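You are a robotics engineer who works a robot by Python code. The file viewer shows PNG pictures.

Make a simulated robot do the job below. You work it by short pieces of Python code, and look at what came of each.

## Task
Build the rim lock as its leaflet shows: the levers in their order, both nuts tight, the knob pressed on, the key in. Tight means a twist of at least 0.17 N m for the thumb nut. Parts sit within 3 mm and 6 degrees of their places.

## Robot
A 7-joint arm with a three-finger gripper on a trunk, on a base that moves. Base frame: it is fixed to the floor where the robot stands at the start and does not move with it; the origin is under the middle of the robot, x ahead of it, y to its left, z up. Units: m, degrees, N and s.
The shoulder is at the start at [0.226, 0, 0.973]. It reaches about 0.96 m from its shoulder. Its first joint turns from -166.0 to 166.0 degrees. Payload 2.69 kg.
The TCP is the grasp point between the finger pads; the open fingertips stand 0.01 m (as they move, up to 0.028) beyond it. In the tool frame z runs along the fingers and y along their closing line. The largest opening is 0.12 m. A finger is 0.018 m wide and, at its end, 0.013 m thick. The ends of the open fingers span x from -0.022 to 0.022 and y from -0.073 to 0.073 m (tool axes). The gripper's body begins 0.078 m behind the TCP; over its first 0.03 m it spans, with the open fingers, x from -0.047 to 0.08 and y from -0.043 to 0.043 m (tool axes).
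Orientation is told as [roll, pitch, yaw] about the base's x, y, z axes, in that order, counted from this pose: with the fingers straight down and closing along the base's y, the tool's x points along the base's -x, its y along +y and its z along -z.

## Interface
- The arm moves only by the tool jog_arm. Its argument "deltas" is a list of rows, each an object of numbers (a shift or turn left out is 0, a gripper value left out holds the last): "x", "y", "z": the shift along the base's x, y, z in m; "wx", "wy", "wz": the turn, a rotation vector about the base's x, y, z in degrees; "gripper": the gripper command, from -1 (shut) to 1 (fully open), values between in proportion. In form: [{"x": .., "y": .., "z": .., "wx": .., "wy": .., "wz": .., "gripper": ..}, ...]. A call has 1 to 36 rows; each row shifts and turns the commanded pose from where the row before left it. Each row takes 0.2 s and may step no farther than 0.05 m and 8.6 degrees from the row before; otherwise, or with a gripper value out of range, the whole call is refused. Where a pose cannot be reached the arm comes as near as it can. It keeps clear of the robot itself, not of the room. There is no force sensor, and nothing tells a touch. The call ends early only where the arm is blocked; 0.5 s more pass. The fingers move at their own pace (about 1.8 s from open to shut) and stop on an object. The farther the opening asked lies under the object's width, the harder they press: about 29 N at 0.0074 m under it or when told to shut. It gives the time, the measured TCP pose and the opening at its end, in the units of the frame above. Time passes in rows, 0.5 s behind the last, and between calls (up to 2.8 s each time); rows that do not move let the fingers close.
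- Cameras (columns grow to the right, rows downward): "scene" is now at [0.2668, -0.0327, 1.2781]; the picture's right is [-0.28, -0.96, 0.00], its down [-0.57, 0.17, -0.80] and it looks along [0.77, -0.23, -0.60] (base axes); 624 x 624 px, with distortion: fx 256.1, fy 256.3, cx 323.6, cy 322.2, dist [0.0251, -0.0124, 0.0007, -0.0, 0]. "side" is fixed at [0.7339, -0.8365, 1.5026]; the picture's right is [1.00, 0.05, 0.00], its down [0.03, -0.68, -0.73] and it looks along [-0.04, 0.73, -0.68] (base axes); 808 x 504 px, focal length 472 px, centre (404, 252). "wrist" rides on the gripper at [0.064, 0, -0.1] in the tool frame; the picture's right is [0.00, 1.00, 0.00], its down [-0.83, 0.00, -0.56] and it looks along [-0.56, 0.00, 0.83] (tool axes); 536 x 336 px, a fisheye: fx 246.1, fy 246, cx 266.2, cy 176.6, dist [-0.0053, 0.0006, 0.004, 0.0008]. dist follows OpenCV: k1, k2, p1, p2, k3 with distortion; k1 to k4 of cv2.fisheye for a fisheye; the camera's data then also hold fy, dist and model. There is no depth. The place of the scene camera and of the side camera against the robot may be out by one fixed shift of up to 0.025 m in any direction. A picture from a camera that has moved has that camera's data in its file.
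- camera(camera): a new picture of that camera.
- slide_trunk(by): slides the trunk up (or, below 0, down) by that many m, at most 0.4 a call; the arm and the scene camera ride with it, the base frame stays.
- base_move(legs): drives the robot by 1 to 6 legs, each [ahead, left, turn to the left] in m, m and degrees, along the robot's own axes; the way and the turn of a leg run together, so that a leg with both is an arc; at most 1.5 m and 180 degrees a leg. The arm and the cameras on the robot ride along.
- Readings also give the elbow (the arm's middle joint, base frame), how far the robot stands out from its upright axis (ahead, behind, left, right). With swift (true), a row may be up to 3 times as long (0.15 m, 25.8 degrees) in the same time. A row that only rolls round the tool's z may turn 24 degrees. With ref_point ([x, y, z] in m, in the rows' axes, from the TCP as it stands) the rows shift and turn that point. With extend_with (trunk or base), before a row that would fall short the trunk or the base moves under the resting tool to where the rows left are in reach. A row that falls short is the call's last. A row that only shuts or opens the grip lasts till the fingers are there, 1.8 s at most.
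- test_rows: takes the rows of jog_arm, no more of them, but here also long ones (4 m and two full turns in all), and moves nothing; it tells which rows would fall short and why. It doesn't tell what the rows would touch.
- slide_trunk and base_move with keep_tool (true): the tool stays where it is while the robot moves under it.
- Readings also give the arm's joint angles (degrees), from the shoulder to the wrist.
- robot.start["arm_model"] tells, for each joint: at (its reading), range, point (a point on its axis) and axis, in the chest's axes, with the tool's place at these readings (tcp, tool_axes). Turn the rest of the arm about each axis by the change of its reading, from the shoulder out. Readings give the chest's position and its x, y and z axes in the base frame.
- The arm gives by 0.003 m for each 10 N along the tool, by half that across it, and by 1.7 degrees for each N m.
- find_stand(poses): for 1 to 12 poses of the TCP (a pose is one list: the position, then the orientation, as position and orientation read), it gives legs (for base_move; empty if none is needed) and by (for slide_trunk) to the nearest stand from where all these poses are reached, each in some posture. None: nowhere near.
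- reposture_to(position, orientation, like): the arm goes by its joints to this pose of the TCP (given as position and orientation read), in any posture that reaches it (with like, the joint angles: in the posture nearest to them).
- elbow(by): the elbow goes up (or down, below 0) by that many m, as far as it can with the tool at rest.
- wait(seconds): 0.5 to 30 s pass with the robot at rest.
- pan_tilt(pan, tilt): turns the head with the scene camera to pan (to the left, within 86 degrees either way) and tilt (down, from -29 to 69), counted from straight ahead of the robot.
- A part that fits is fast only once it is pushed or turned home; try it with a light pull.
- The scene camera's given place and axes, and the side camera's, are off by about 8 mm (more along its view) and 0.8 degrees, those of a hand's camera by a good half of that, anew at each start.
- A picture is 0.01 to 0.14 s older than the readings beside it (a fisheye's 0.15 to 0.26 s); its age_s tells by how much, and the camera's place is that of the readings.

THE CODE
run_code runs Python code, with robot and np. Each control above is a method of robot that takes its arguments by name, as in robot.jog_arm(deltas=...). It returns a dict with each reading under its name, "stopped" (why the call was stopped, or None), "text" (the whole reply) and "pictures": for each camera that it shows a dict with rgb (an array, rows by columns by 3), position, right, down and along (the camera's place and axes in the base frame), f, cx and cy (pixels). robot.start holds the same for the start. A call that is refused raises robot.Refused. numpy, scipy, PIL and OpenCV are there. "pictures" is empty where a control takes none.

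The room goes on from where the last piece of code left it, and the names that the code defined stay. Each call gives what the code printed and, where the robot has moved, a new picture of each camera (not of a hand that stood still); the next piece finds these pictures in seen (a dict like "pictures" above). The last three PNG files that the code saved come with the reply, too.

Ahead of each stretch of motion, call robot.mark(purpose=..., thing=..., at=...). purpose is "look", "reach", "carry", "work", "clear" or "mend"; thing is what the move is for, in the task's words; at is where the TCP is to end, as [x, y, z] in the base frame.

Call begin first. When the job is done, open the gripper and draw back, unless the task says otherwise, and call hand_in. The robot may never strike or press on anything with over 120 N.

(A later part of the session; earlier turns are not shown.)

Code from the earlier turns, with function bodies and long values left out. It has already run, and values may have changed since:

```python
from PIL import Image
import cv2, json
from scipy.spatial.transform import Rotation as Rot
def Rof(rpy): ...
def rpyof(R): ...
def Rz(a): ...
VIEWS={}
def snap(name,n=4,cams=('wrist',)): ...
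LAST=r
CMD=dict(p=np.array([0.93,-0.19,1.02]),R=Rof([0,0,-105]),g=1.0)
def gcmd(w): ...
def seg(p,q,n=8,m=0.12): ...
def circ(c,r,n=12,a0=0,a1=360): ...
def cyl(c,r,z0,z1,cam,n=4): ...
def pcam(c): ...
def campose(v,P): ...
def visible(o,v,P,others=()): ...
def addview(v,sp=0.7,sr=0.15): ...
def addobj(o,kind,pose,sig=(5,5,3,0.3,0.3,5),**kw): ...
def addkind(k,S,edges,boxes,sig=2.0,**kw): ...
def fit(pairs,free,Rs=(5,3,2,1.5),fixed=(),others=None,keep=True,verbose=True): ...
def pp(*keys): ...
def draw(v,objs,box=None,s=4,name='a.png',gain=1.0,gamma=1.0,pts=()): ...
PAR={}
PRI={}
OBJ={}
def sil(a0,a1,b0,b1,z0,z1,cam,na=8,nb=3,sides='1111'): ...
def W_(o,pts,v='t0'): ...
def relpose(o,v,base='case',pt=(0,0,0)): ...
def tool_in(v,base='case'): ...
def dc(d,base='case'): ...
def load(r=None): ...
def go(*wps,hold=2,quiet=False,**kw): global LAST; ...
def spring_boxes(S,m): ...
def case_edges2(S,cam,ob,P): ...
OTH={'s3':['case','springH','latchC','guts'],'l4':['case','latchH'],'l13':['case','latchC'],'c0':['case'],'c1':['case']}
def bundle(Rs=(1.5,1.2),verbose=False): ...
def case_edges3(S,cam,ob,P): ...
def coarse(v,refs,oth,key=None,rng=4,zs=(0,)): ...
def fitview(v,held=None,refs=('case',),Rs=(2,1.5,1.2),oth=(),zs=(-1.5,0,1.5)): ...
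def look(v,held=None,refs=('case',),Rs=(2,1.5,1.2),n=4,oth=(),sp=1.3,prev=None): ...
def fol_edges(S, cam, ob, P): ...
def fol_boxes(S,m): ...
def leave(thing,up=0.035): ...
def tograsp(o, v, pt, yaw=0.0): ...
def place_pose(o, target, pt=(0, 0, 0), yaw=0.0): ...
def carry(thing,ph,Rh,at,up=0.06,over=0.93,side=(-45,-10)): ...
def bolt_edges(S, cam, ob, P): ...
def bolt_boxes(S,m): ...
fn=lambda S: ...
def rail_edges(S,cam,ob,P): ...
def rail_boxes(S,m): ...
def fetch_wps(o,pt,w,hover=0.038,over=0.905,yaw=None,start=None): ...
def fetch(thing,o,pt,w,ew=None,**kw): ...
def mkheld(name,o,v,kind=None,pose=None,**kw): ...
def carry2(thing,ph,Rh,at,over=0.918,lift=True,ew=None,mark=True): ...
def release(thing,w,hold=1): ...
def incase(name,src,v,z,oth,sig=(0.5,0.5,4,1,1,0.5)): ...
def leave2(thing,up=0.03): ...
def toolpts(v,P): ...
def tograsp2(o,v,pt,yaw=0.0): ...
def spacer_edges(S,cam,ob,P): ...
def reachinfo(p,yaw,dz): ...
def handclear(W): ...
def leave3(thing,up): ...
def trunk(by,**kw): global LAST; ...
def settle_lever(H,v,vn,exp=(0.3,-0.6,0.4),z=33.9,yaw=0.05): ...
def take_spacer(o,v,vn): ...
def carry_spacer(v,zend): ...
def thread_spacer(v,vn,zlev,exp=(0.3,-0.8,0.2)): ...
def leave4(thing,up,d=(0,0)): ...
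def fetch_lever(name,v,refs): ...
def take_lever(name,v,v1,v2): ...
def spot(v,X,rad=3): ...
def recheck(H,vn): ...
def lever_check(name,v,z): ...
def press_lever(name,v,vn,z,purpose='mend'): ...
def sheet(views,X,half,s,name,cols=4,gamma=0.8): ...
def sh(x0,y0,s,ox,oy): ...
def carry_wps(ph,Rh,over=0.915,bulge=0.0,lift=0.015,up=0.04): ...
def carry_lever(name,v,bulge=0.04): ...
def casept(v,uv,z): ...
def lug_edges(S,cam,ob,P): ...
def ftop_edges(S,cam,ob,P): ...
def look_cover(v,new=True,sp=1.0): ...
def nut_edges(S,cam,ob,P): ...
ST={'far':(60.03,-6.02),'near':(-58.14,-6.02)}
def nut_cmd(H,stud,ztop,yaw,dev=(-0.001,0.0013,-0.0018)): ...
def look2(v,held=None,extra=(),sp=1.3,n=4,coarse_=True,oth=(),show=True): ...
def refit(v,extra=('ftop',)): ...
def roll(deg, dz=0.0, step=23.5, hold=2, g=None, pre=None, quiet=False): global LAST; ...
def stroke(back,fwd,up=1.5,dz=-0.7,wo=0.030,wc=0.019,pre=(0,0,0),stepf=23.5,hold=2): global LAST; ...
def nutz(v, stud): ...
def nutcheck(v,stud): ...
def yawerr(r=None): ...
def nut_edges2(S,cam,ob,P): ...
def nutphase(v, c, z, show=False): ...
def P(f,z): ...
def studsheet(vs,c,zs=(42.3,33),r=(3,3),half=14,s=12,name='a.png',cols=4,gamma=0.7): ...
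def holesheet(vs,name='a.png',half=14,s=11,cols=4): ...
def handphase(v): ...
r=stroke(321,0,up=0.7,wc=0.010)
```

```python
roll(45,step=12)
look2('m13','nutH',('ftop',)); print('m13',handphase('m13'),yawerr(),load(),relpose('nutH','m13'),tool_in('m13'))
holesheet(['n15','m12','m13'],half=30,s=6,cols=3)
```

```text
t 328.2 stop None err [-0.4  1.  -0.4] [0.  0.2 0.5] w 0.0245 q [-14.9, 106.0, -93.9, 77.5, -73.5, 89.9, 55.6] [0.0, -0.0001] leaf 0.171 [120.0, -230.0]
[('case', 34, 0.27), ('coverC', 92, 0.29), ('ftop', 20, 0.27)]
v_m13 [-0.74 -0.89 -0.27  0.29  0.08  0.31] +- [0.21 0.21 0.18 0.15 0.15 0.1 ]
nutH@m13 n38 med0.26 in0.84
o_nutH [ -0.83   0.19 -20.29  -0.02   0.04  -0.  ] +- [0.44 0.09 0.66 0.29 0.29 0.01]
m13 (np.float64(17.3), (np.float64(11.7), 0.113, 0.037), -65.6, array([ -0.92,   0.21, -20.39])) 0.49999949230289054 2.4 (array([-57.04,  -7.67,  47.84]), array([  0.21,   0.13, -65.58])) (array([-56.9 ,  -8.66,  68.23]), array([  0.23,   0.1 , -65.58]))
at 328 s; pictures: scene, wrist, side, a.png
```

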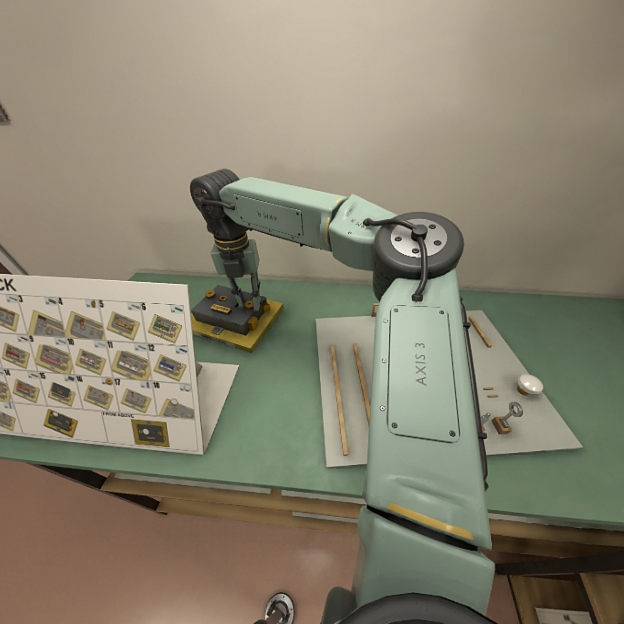

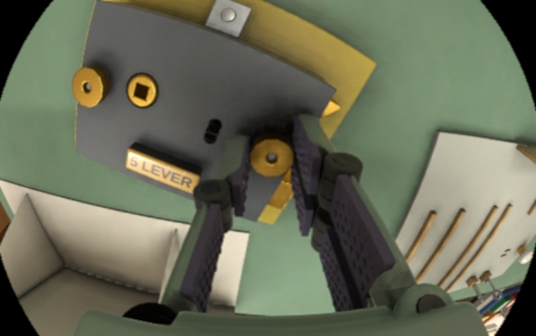

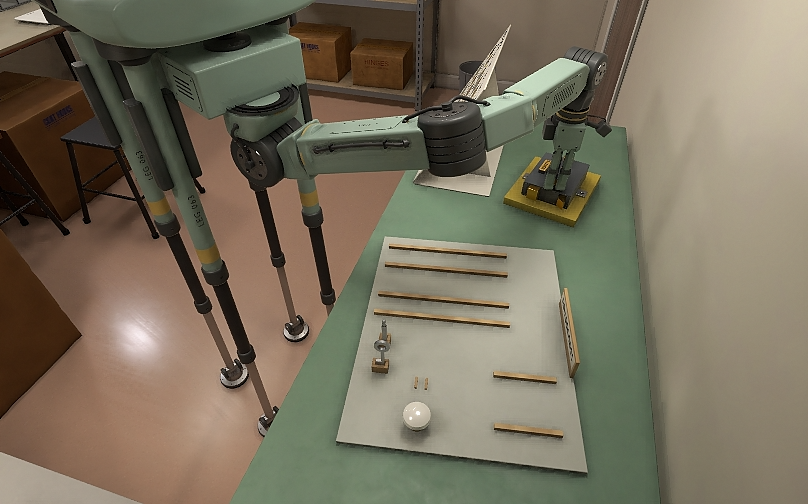

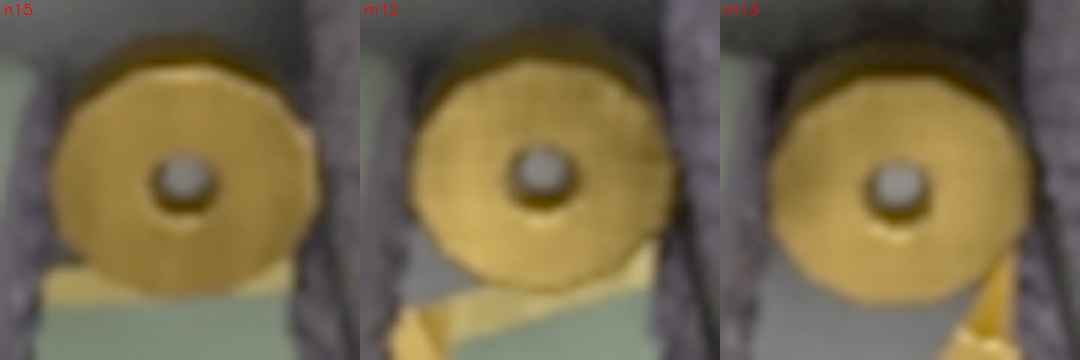

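```python
print(nutz('m13','near'))
roll(45,step=12)
look2('m14','nutH',('ftop',)); print('m14',handphase('m14'),yawerr(),load(),relpose('nutH','m14'),tool_in('m14'),nutz('m14','near'))
holesheet(['n15','m12','m13','m14'],half=30,s=5,cols=4)
```

```text
[-58.   -6.   45.2]
t 329.5 stop None err [-2.7  2.1 -0.1] [-0.1  0.2  0.3] w 0.024 q [-15.1, 107.5, -96.2, 77.7, -71.5, 88.2, 100.6] [-0.0001, -0.0001] leaf 0.169 [80.0, -270.0]
[('case', 52, 0.15), ('coverC', 66, 0.35), ('ftop', 20, 0.13)]
v_m14 [-2.57 -0.86 -0.33 -0.01  0.02  0.18] +- [0.22 0.26 0.22 0.17 0.15 0.1 ]
nutH@m14 n38 med0.28 in0.74
o_nutH [ -0.19  -0.43 -21.75  -0.05   0.01   0.  ] +- [0.4  0.1  0.64 0.3  0.29 0.01]
m14 (np.float64(1.5), (np.float64(10.8), 0.12, 0.031), -110.7, array([ -0.46,  -0.78, -22.16])) 0.29999969538224586 4.7 (array([-58.36,  -6.35,  46.01]), array([  -0.04,   -0.  , -110.72])) (array([-57.77,  -7.05,  68.17]), array([  -0.06,   -0.03, -110.72])) [-58.26  -5.98  45.4 ]
at 330 s; pictures: scene, wrist, side, a.png
```

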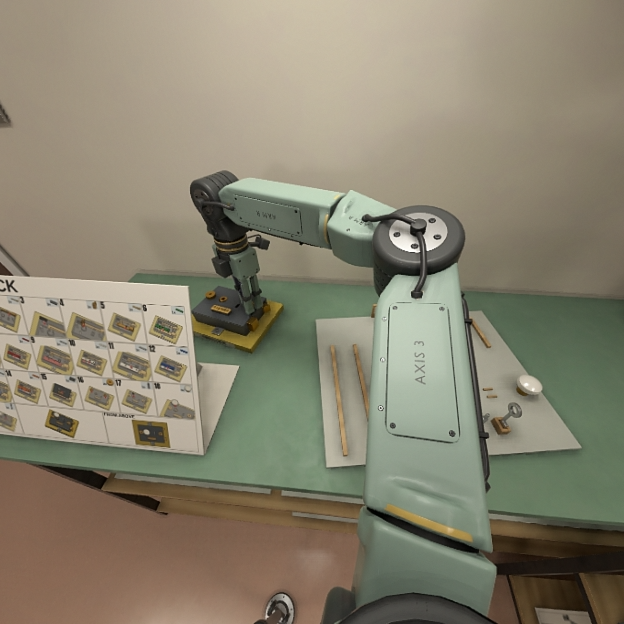

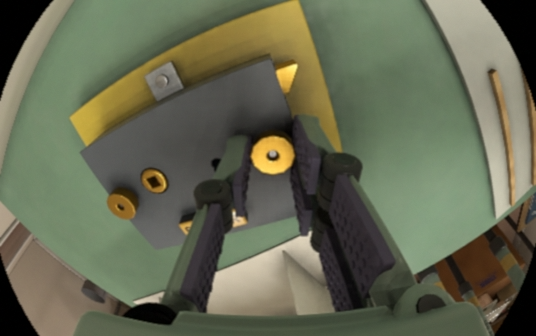

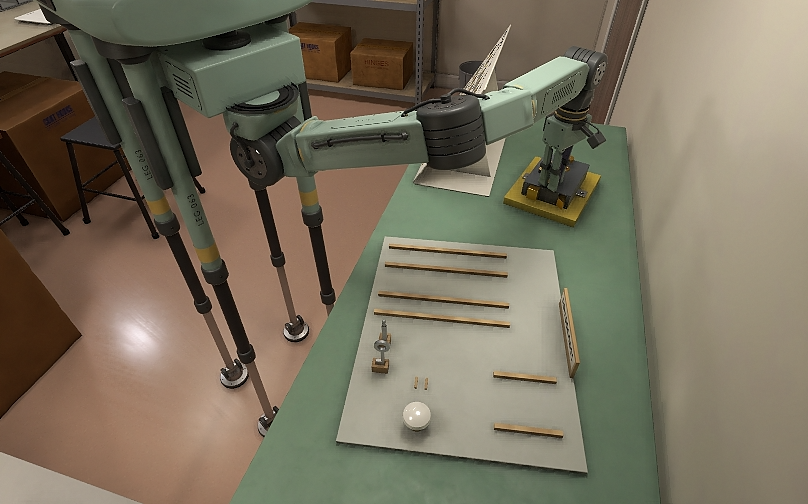

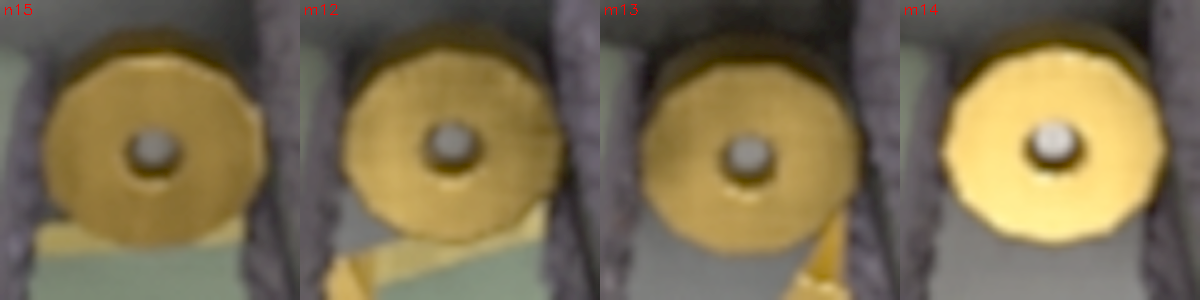

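```python
q14=LAST['joint angles']; o14=LAST['orientation']
release('second thumb nut',0.032,hold=2)
look2('m15',None,('ftop',)); print(yawerr(),q14,LAST['joint angles'],o14,LAST['orientation'],tool_in('m15'),tool_in('m14'))
```

```text
t 330.5 grip 0.032 None err [-1.1  1.5  2.3]
[('case', 49, 0.13), ('coverC', 81, 0.38), ('ftop', 20, 0.08)]
v_m15 [-1.23 -0.98  0.82  0.06  0.11  0.02] +- [0.21 0.23 0.22 0.15 0.15 0.1 ]
0.19999979692157613 [-15.1, 107.5, -96.2, 77.7, -71.5, 88.2, 100.6] [-15.2, 107.6, -96.1, 77.5, -71.5, 88.3, 100.5] [0.2, 0.0, 130.3] [0.2, 0.0, 130.2] (array([-57.22,  -8.28,  69.32]), array([  -0.08,    0.08, -110.87])) (array([-57.77,  -7.05,  68.17]), array([  -0.06,   -0.03, -110.72]))
at 331 s; pictures: scene, wrist, side
```

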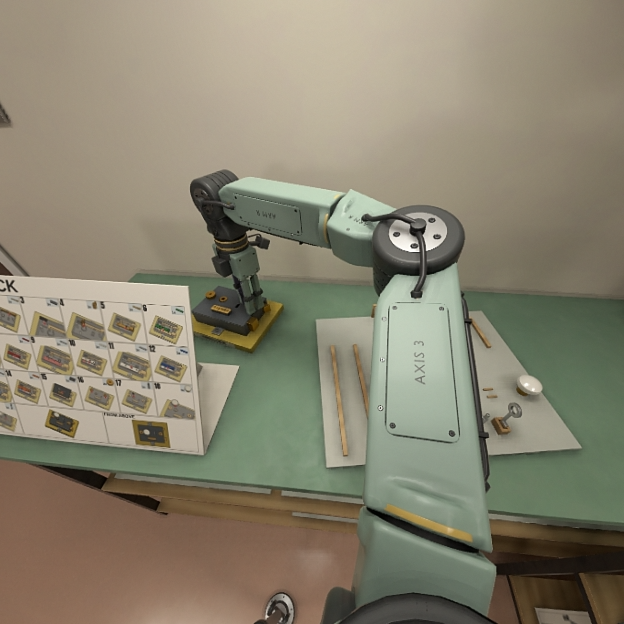

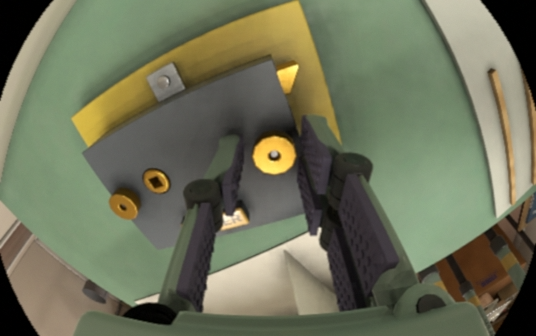

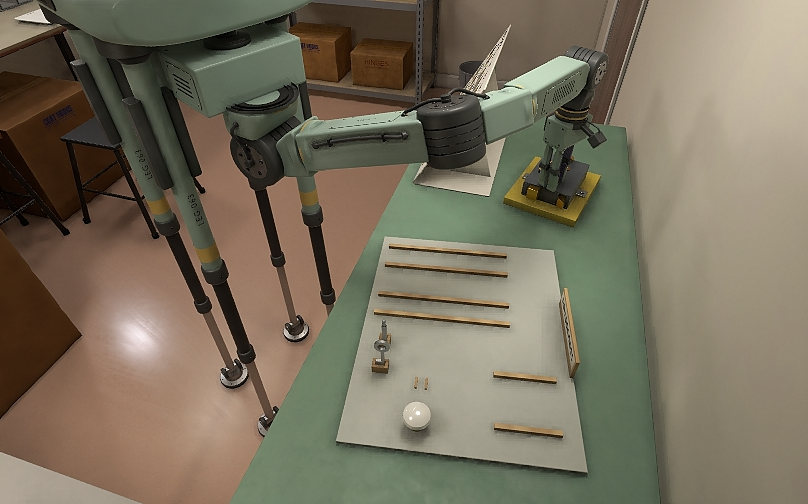

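```python
keepH=PAR['o_nutH'].copy()
for v in ('n9','n10','n11','n12','n13','n14','n15','m10','m11','m12','m13','m14'):
    PAR['o_nutH'][:3]=[-0.3,-0.4,-21.5]
    V=VIEWS[v]; ye=np.degrees(Rot.from_matrix(Rof(V['read']['orientation'])@V['cmd'][1].T).as_rotvec())[2]
    handphase(v); print(v,handphase(v),'fit',PAR['v_'+v][5].round(2),'read',ye.round(2),'w',V['read']['gripper_width'])
for v in ('n16','m15','m3','m4'):
    V=VIEWS[v]; ye=np.degrees(Rot.from_matrix(Rof(V['read']['orientation'])@V['cmd'][1].T).as_rotvec())[2]; print(v,PAR['v_'+v][5].round(2),ye.round(2))
print(nutphase('m15',ST['near'],45.4),nutphase('n16',ST['far'],45.4))
```

```text
n9 (np.float64(21.1), (np.float64(21.2), 0.115, 0.058), -179.9, array([ -0.23,  -0.44, -20.45])) fit -0.05 read -0.0 w 0.0241
n10 (np.float64(21.9), (np.float64(22.2), 0.11, 0.064), -179.7, array([ -0.18,  -0.42, -20.12])) fit 0.22 read 0.2 w 0.0241
n11 (np.float64(20.7), (np.float64(21.1), 0.128, 0.031), 0.4, array([ -1.15,  -0.42, -22.01])) fit 0.34 read 0.2 w 0.0241
n12 (np.float64(16.2), (np.float64(16.8), 0.124, 0.057), -179.3, array([ -0.24,  -0.39, -20.73])) fit 0.54 read 0.2 w 0.0241
n13 (np.float64(17.5), (np.float64(17.6), 0.127, 0.032), -119.9, array([ -0.27,  -0.54, -22.76])) fit 0.03 read 0.2 w 0.0244
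n14 (np.float64(14.5), (np.float64(15.1), 0.114, 0.047), -179.4, array([  0.02,  -0.39, -20.92])) fit 0.44 read 0.4 w 0.0236
n15 (np.float64(21.8), (np.float64(15.9), 0.122, 0.055), 174.1, array([ -0.16,  -0.43, -20.01])) fit 0.95 read 0.5 w 0.0239
m10 (np.float64(14.3), (np.float64(17.4), 0.123, 0.026), -176.9, array([ -0.42,  -0.49, -21.02])) fit 0.0 read -0.1 w 0.024
m11 (np.float64(22.2), (np.float64(16.3), 0.125, 0.046), 144.1, array([  1.08,  -0.33, -22.72])) fit 0.0 read -0.1 w 0.0243
m12 (np.float64(9.5), (np.float64(18.6), 0.106, 0.046), -20.9, array([ -0.63,  -0.48, -21.63])) fit 0.0 read 0.5 w 0.0243
m13 (np.float64(17.3), (np.float64(11.7), 0.113, 0.037), -65.6, array([ -0.92,   0.21, -20.39])) fit 0.31 read 0.5 w 0.0245
m14 (np.float64(1.5), (np.float64(10.8), 0.12, 0.031), -110.7, array([ -0.52,  -0.82, -22.25])) fit 0.18 read 0.3 w 0.024
n16 -0.25 -0.1
m15 0.02 0.2
m3 -0.02 0.1
m4 -0.12 0.1
(np.float64(10.8), 0.131, 0.027) (np.float64(17.1), 0.116, 0.045)
at 331 s; pictures: none, as the robot has not moved
```

```python
robot.mark(purpose='work',thing='second thumb nut',at=[float(v) for v in CMD['p']+dc((-0.8,1.8,-2.0))])
d=dc((-0.8,1.8,-2.0)); rows=[dict(x=float(d[0]),y=float(d[1]),z=float(d[2])),{'gripper':gcmd(0.008)}]+[{'wz':-5.0}]*4+[{'x':0.0}]*2
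r=robot.jog_arm(deltas=rows); LAST=r; CMD['p']=CMD['p']+d; CMD['R']=Rz(-20)@CMD['R']; CMD['g']=gcmd(0.008)
print(r['stopped'],r['gripper_width'],((np.array(r['position'])-CMD['p'])*1000).round(1),r['joint angles'])
PAR['o_nutH'][:3]=[-0.3,-0.4,-21.5]
look2('m16','nutH',('ftop',)); print('m16',handphase('m16'),yawerr(),load(),tool_in('m16'),nutz('m16','near'))
```

```text
None 0.0241 [-1.4  0.8  0.2] [-15.0, 108.8, -97.9, 78.3, -70.2, 86.5, 120.2]
[('case', 50, 0.12), ('coverC', 70, 0.29), ('ftop', 18, 0.23)]
v_m16 [-0.91 -1.38 -0.26 -0.13 -0.29  0.39] +- [0.21 0.24 0.24 0.17 0.15 0.09]
nutH@m16 n40 med0.24 in0.82
o_nutH [ -1.3   -0.77 -21.     0.04  -0.04  -0.  ] +- [0.39 0.08 0.61 0.29 0.29 0.01]
m16 (np.float64(21.1), (np.float64(10.6), 0.114, 0.029), -130.5, array([ -1.3 ,  -0.78, -21.  ])) 0.6003478473782221 2.4 (array([-58.21,  -6.95,  66.24]), array([   0.2 ,   -0.27, -130.5 ])) [-58.1   -5.87  45.64]
at 333 s; pictures: scene, wrist, side
```

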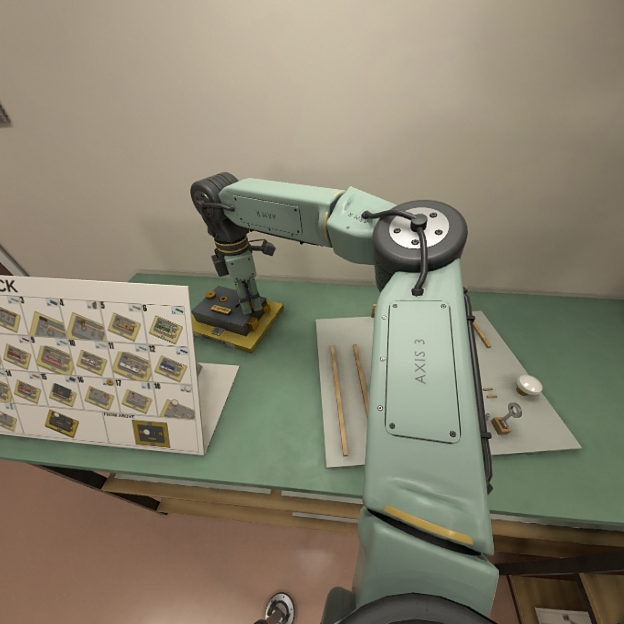

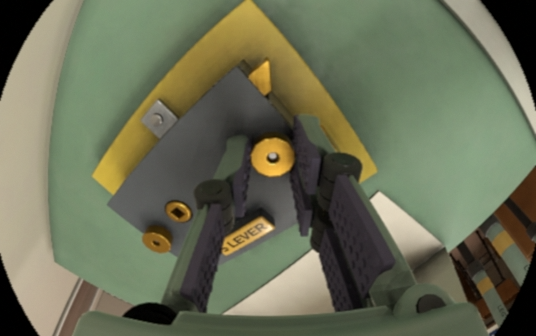

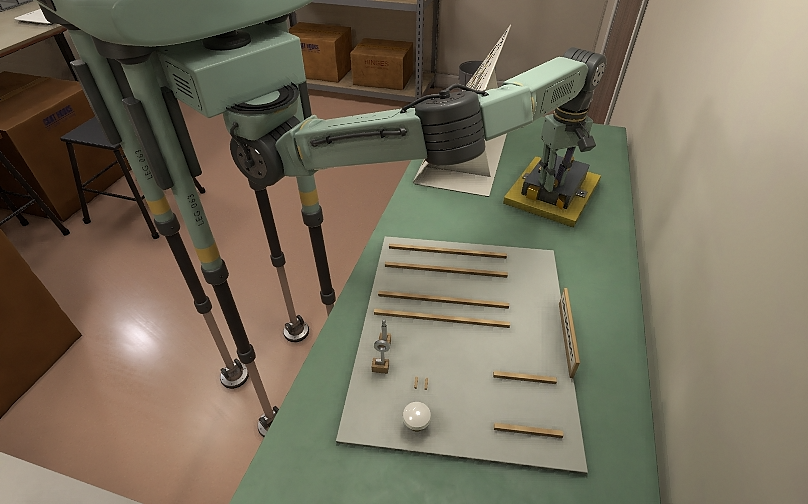

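```python
q14=LAST['joint angles']; o14=LAST['orientation']
release('second thumb nut',0.032,hold=2)
look2('m17',None,('ftop',)); print(yawerr(),q14,LAST['joint angles'],o14,LAST['orientation'],tool_in('m17'),tool_in('m16'))
print(nutphase('m17',ST['near'],45.4))
```

```text
t 333.6 grip 0.0318 None err [-1.1  2.  -1.3]
[('case', 46, 0.12), ('coverC', 75, 0.24), ('ftop', 8, 0.12)]
v_m17 [-1.27 -0.57 -0.63 -0.02 -0.21 -0.14] +- [0.21 0.22 0.23 0.16 0.15 0.09]
-1.8280216730831825e-14 [-15.0, 108.8, -97.9, 78.3, -70.2, 86.5, 120.2] [-15.0, 108.8, -98.0, 78.4, -70.1, 86.4, 120.9] [-0.2, 0.2, 110.6] [0.0, 0.3, 110.0] (array([-57.68,  -6.24,  65.87]), array([   0.17,   -0.13, -131.03])) (array([-58.21,  -6.95,  66.24]), array([   0.2 ,   -0.27, -130.5 ]))
(np.float64(10.0), 0.122, 0.025)
at 334 s; pictures: scene, wrist, side
```

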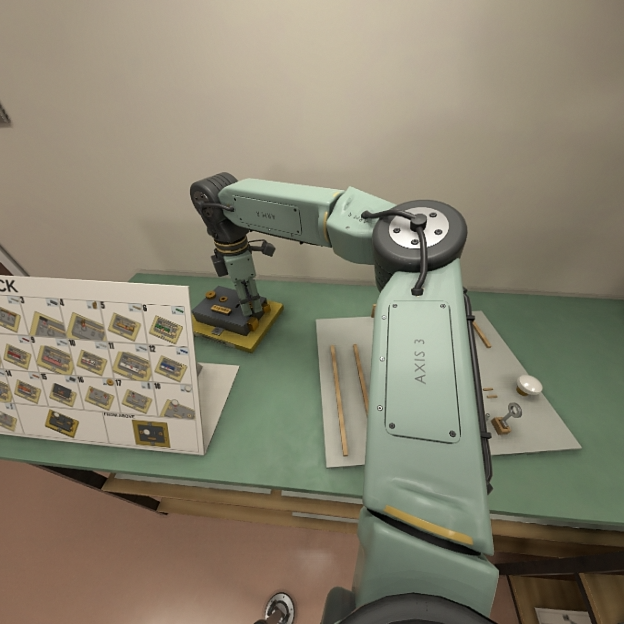

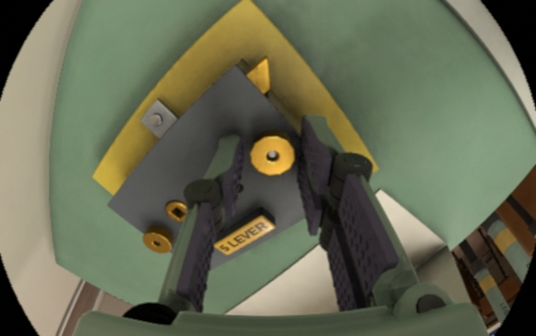

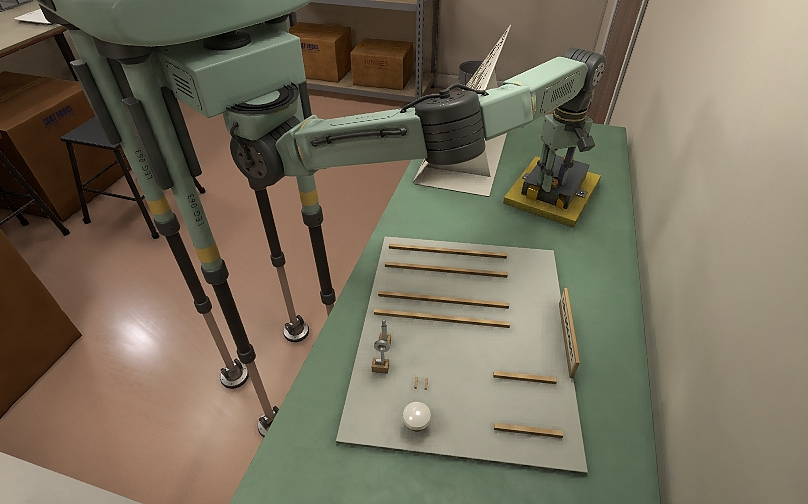

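```python
def seen_in(X,maxd=260,mar=12):
    out=[]
    for v in VIEWS:
        if 'v_'+v not in PAR or '_' in v: continue
        cp,cR=campose(v,PAR); c=(np.array(X)-cp)@cR; uv=pcam(c[None])[0]
        if c[2]>0 and mar<uv[0]<536-mar and mar<uv[1]<305 and np.linalg.norm(c)<maxd: out.append((v,uv.round(0).tolist(),round(np.linalg.norm(c)),round(float(rpyof(VIEWS[v]['cmd'][1])[2]))))
    return out
S_=seen_in((695,-344.4,850)); print(S_)
sheet([s[0] for s in S_],(695,-344.4,845),55,3,'a.png',cols=4)
```

```text
[('l0', [83.0, 77.0], 201, -94), ('l2', [29.0, 22.0], 150, -95), ('l3', [29.0, 23.0], 150, -95), ('s0a', [117.0, 38.0], 121, -94), ('s0f', [118.0, 38.0], 121, -94), ('s0', [118.0, 38.0], 121, -94), ('s1', [98.0, 44.0], 109, -94), ('s2', [96.0, 43.0], 108, -94), ('f0', [172.0, 151.0], 153, -94), ('f1', [165.0, 162.0], 141, -93), ('g0', [66.0, 209.0], 204, -83), ('g1', [58.0, 218.0], 200, -83), ('g2', [58.0, 217.0], 200, -83), ('g3', [70.0, 201.0], 209, -83), ('p0', [154.0, 269.0], 203, -94), ('p1', [150.0, 276.0], 199, -95), ('p2', [150.0, 276.0], 199, -95), ('p3', [378.0, 270.0], 207, 175), ('p4', [386.0, 287.0], 199, 176), ('q0', [405.0, 228.0], 172, 176), ('q1', [414.0, 245.0], 163, 175), ('u0', [431.0, 163.0], 146, 176), ('u1', [447.0, 179.0], 138, 176)]
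at 334 s; pictures: a.png
```

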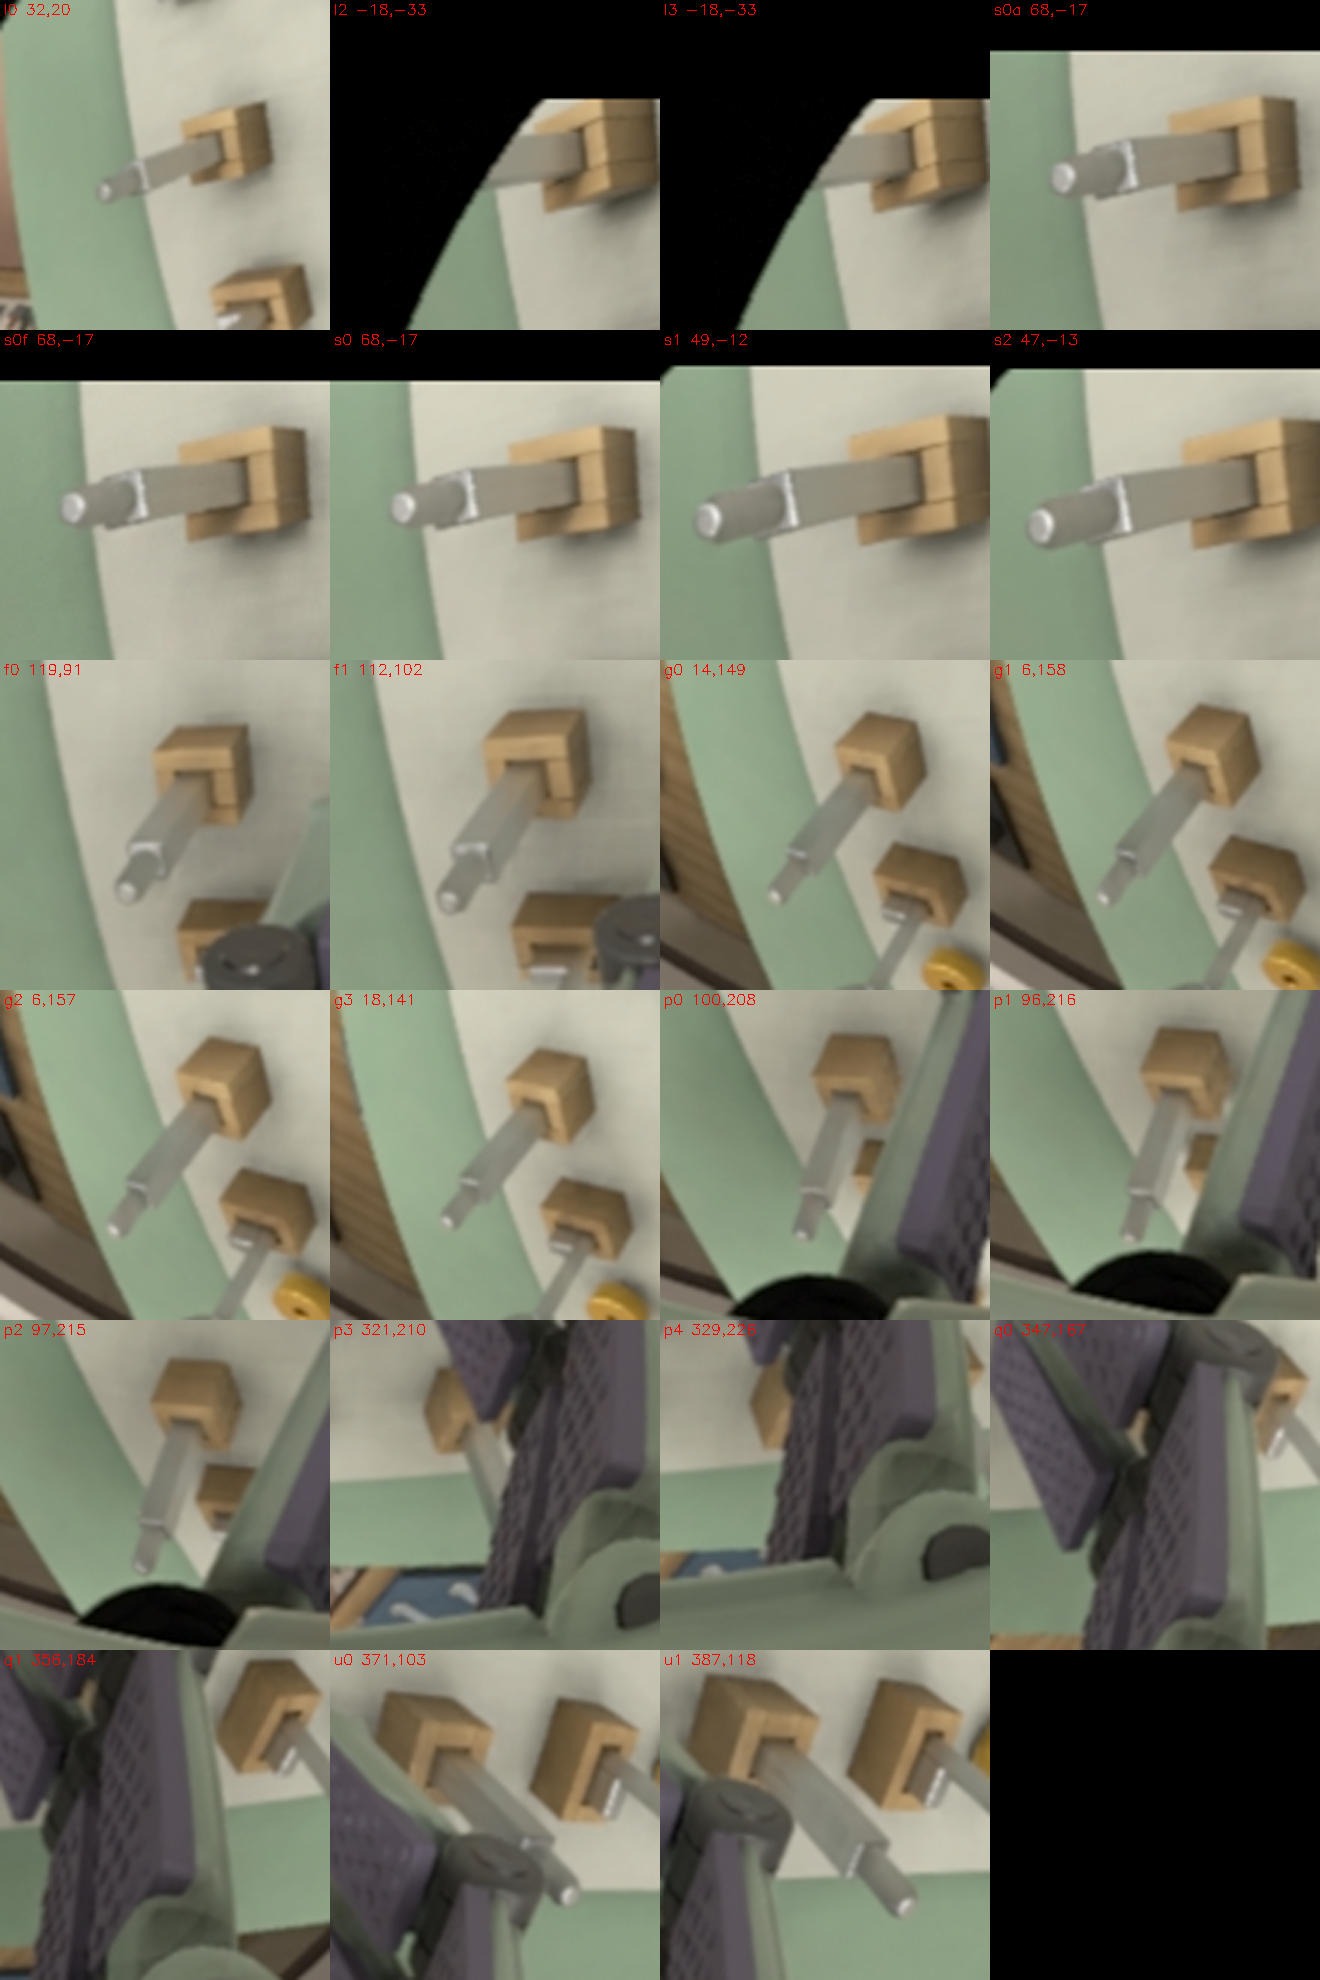

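```python
def vsil(corners,z0,z1,cam,n=8):
    C=np.array(corners,float); c0=C.mean(0); a0=np.arctan2(*(c0-cam[:2])[::-1]); a=(np.arctan2(*(C-cam[:2]).T[::-1])-a0+np.pi)%(2*np.pi)-np.pi
    return [seg((*C[i],z0),(*C[i],z1),n,0.04) for i in (a.argmin(),a.argmax())]
def sp_edges(S,cam,ob,P):
    q,r,hp=S['q'],S['r'],S['hp']; L=ob.get('L',30); z0=ob.get('z0',-2); a=np.degrees(np.arctan2(cam[1],cam[0])); E=[]
    E+=vsil([(q-.15,q-.15),(q-.15,-q+.15),(-q+.15,q-.15),(-q+.15,-q+.15)],z0,-L,cam,12)
    k=cyl((0,0),r,4.5,hp-2,cam,4); E+=k if isinstance(k,list) else [k]
    E.append(circ((0,0,hp),S['rt'],12))
    if ob.get('sh',True):
        for sx,sy in ((1,0),(-1,0),(0,1),(0,-1)):
            if cam[0]*sx+cam[1]*sy>q+15: E.append(seg((q*sx-q*sy,q*sy-q*sx,-0.3),(q*sx+q*sy,q*sy+q*sx,-0.3),4,0.2))
    if ob.get('bot'):
        for sx,sy in ((1,0),(-1,0),(0,1),(0,-1)):
            if cam[0]*sx+cam[1]*sy>q+15: E.append(seg((q*sx-q*sy,q*sy-q*sx,-S['Ls']),(q*sx+q*sy,q*sy+q*sx,-S['Ls']),4,0.2))
    return E
addkind('spindle',dict(q=(4,.5),r=(3.3,.5),hp=(11,3),rt=(2,.6),Ls=(51,3)),sp_edges,lambda S,m:[(-S['q']-m,S['q']+m,-S['q']-m,S['q']+m,-S['Ls'],m),(-3-m,3+m,-3-m,3+m,0,S['hp']+m)] if m>0 else [])
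def blk_edges(S,cam,ob,P):
    return sil(-S['A'],S['A'],-S['B'],S['B'],-S['h'],0,cam,6,6)
addkind('sblock',dict(A=(9.5,2),B=(9.5,2),h=(14,3)),blk_edges,lambda S,m:[])
addobj('spin','spindle',(695,-344.4,858.5,0,0,85.6),(2,2,3,1,1,3),fm=0.5)
addobj('sblock','sblock',(695,-344.4,821,0,0,85.6),(2,2,3,0.05,0.05,1),fm=0.5)
def multi(vs,objs,X,half,s,name,cols=4,gamma=0.8):
    ims=[]
    for v in vs:
        cp,cR=campose(v,PAR); uv=pcam(((np.array(X)-cp)@cR)[None])[0]; x0,y0=int(uv[0]-half),int(uv[1]-half)
        im=np.array(Image.fromarray(VIEWS[v]['rgb'].astype(np.uint8)).crop((x0,y0,x0+2*half,y0+2*half)))
        im=cv2.resize(im,None,fx=s,fy=s,interpolation=cv2.INTER_CUBIC); im=(255*(im/255.)**gamma).astype(np.uint8).copy()
        for o,col in zip(objs,((255,0,0),(0,160,255),(255,0,255),(0,255,0))):
            q,n,ok=visible(o,v,PAR,objs)
            for u in q[ok]: cv2.circle(im,(int((u[0]-x0+0.5)*s),int((u[1]-y0+0.5)*s)),1,col,-1)
        cv2.putText(im,v,(3,14),cv2.FONT_HERSHEY_SIMPLEX,0.5,(255,0,0),1); ims.append(im)
    while len(ims)%cols: ims.append(np.zeros_like(ims[0]))
    Image.fromarray(np.vstack([np.hstack(ims[i:i+cols]) for i in range(0,len(ims),cols)])).save(name)
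VS=['l0','s0','s1','f0','f1','g0','p2','u0','u1']
multi(VS,['spin','sblock'],(695,-344.4,842),55,4,'a.png',cols=3)
for v in VS: print(v,PAR['v_'+v].round(1))
```

```text
l0 [ 1.1  0.8  0.5 -0.1 -0.1  0. ]
s0 [-0.4 -0.1  1.1  0.   0.1 -0. ]
s1 [-0.6  0.7  0.   0.   0.  -0. ]
f0 [ 0.1  0.7 -0.2  0.2  0.1 -0.2]
f1 [ 0.3  1.6 -0.9  0.2  0.1  0.1]
g0 [-0.9  2.4 -1.5  0.1  0.1 -0.1]
p2 [ 0.   2.7 -1.5  0.1  0.1 -0.2]
u0 [-0.3  1.3 -1.6  0.1  0.1  0.2]
u1 [ 0.2  2.6 -1.6  0.1  0.   0.4]
at 334 s; pictures: a.png
```

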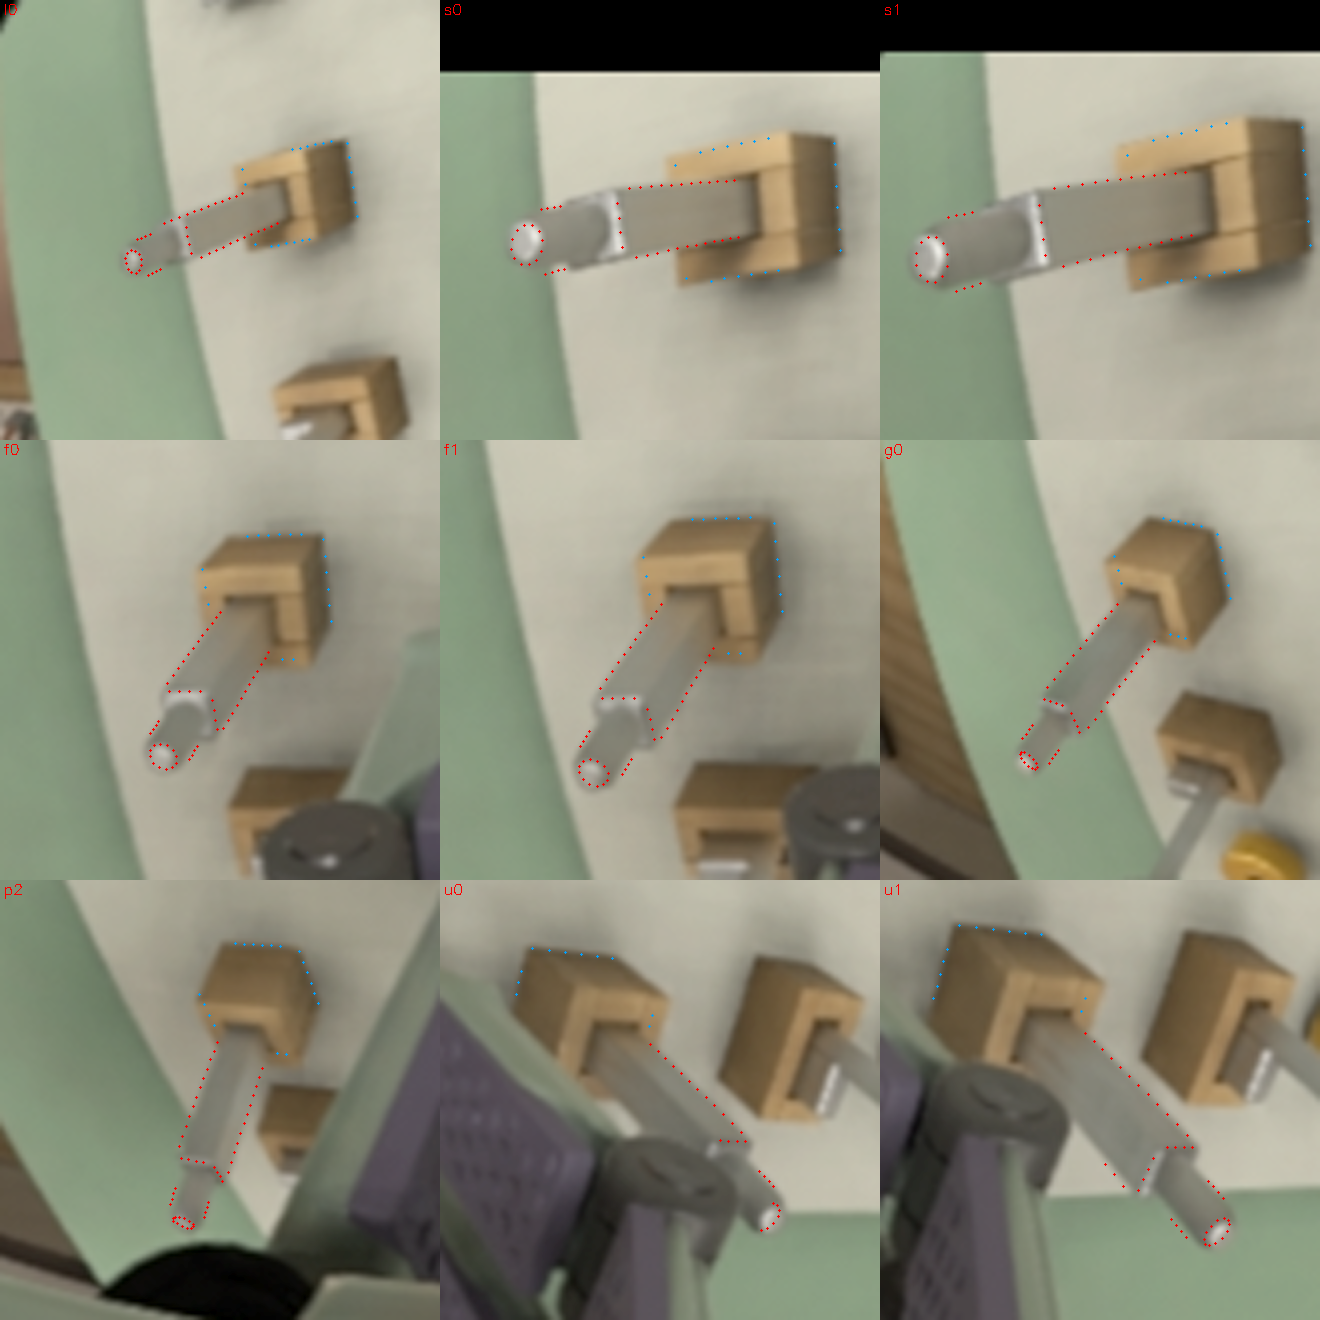

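```python
PAR['o_sblock'][2]=823; PAR['s_sblock'][2]=16
oth={v:['spin','sblock'] for v in VS}
fit([('sblock',v) for v in VS],['o_sblock','s_sblock'],Rs=(3,2,1.5),others=oth,keep=False,verbose=False); pp('o_sblock'); pp('s_sblock')
fit([('spin',v) for v in VS],['o_spin','s_spindle'],Rs=(2,1.5,1.2),others=oth,keep=False); pp('o_spin'); pp('s_spindle')
multi(VS,['spin','sblock'],(695,-344.4,842),55,4,'a.png',cols=3)
```

```text
o_sblock [ 695.26 -344.3   824.59   -0.      0.     85.74] +- [0.1  0.05 0.19 0.05 0.05 0.35]
s_sblock {'A': 9.44, 'B': 9.41, 'h': 17.69}
spin@l0 n48 med0.14 in0.94 | spin@s0 n47 med0.12 in0.87 | spin@s1 n48 med0.22 in0.92 | spin@f0 n49 med0.22 in0.86 | spin@f1 n49 med0.21 in0.88 | spin@g0 n51 med0.20 in0.73 | spin@p2 n50 med0.27 in0.82 | spin@u0 n27 med0.19 in0.74 | spin@u1 n43 med0.29 in0.63
o_spin [ 695.25 -344.24  858.7     0.07    0.36   84.8 ] +- [0.04 0.03 0.09 0.17 0.12 0.71]
s_spindle {'q': 3.99, 'r': 3.0, 'hp': 11.3, 'rt': 1.69, 'Ls': 51.0}
at 334 s; pictures: a.png
```

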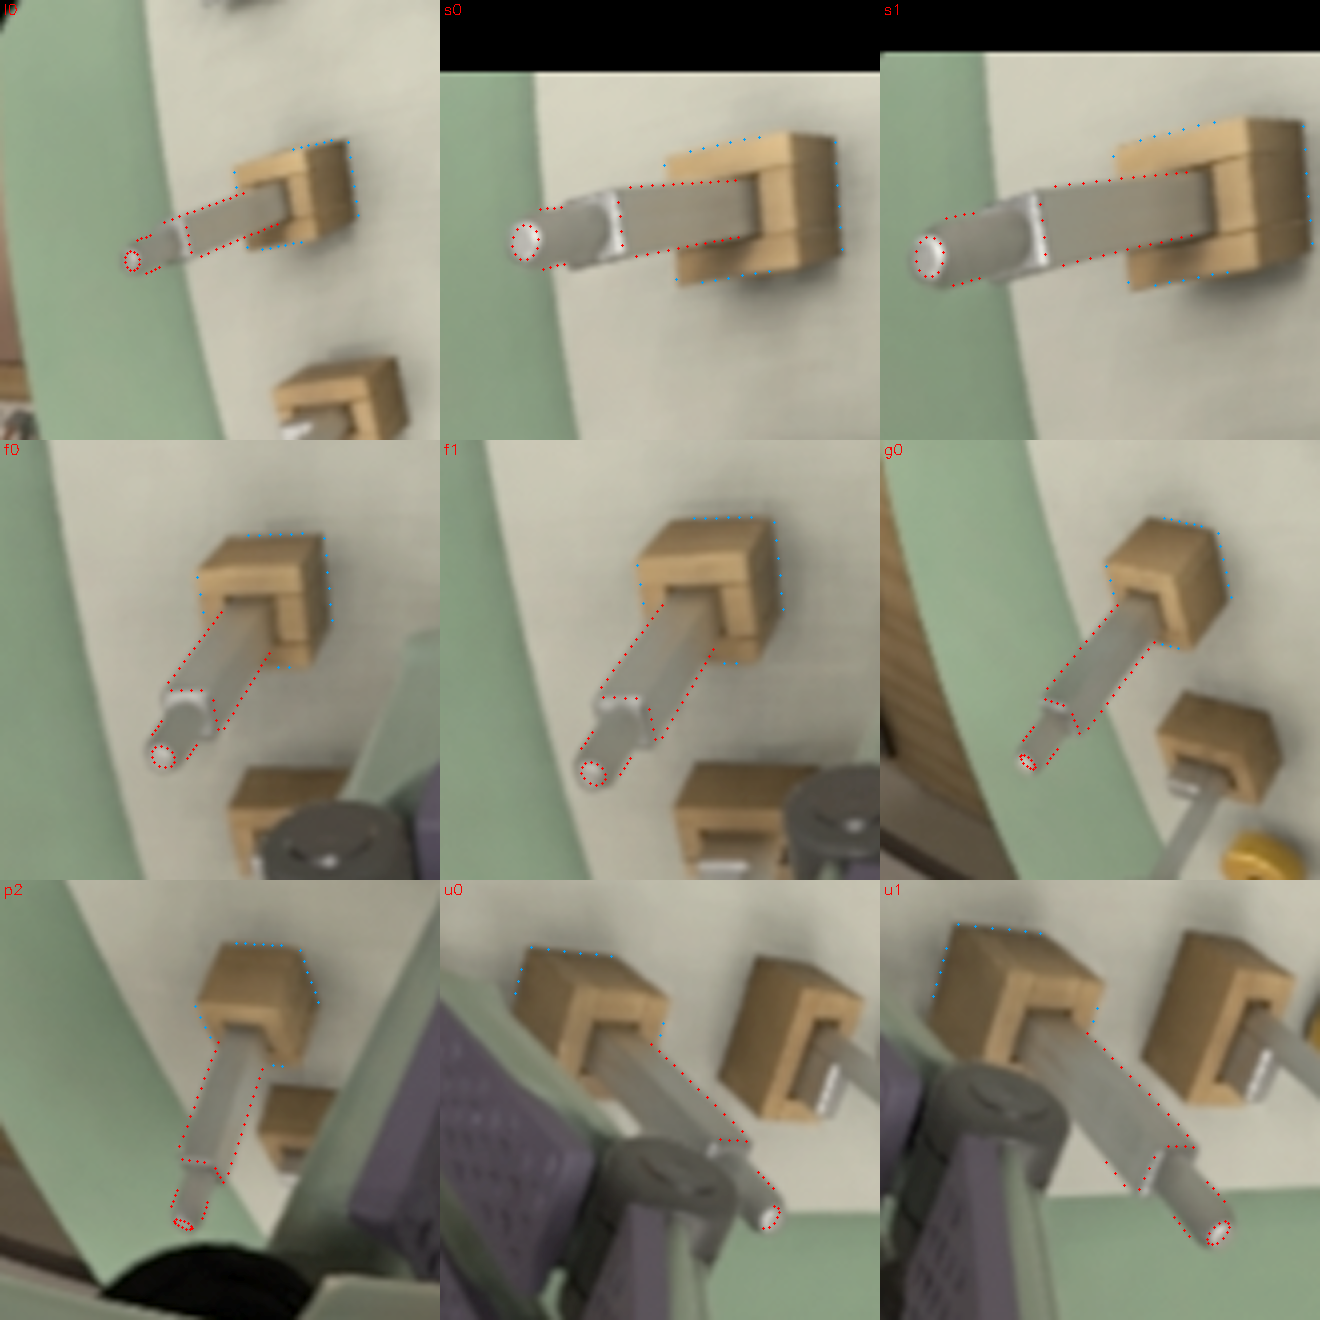

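```python
look_ok=['m13','m14','m15','m16']
# m12 was not fitted yet
v='m12'; V=VIEWS[v]; d=(np.array(V['read']['position'])-V['cmd'][0])*1000-[0,2,0]; PAR['v_'+v][:3]=d; PRI['v_'+v][0][:3]=d; OTH[v]=['case','coverC','nutH']; coarse(v,('case','coverC'),OTH[v],rng=2,zs=(-1,0,1)); refit(v)
def ortho_c(v,c,half,z,s=12,gamma=0.7):
    g=np.arange(-half,half,1/s); A,Y=np.meshgrid(c[0]+g,c[1]-g); P=np.stack([A.ravel(),Y.ravel(),np.full(A.size,z)],1)
    cp,cR=campose(v,PAR); uv=pcam((W_('case',P,v)-cp)@cR).astype(np.float32).reshape(*A.shape,2)
    im=cv2.remap(VIEWS[v]['rgb'].astype(np.float32),uv[...,0],uv[...,1],cv2.INTER_CUBIC); im=(255*(np.clip(im,0,255)/255.)**gamma).astype(np.uint8).copy()
    for t in np.arange(-half//4*4,half,4):
        for u in np.arange(-half//4*4,half,4): cv2.circle(im,(int((t+half)*s),int((u+half)*s)),2 if t==0 and u==0 else 1,(255,0,0),-1)
    cv2.putText(im,v,(3,14),cv2.FONT_HERSHEY_SIMPLEX,0.5,(255,0,0),1); return im
r1=np.hstack([ortho_c(v,(27,-10.7),14,35.1) for v in ('m12','m13','m14','n6')]); r2=np.hstack([ortho_c(v,(-22,-2),14,33,gamma=0.5) for v in ('m12','m13','n13','n6')])
r3=np.hstack([ortho_c(v,(-22,-2),14,33,gamma=0.5) for v in ('n2','n7','n16','m8')])
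Image.fromarray(np.vstack([r1,r2,r3])).save('a.png')
```

```text
[('case', 40, 0.12), ('coverC', 66, 0.22), ('ftop', 12, 0.24)]
v_m12 [-2.85  0.85 -0.14  0.2   0.08  0.49] +- [0.17 0.15 0.17 0.13 0.13 0.1 ]
at 334 s; pictures: a.png
```

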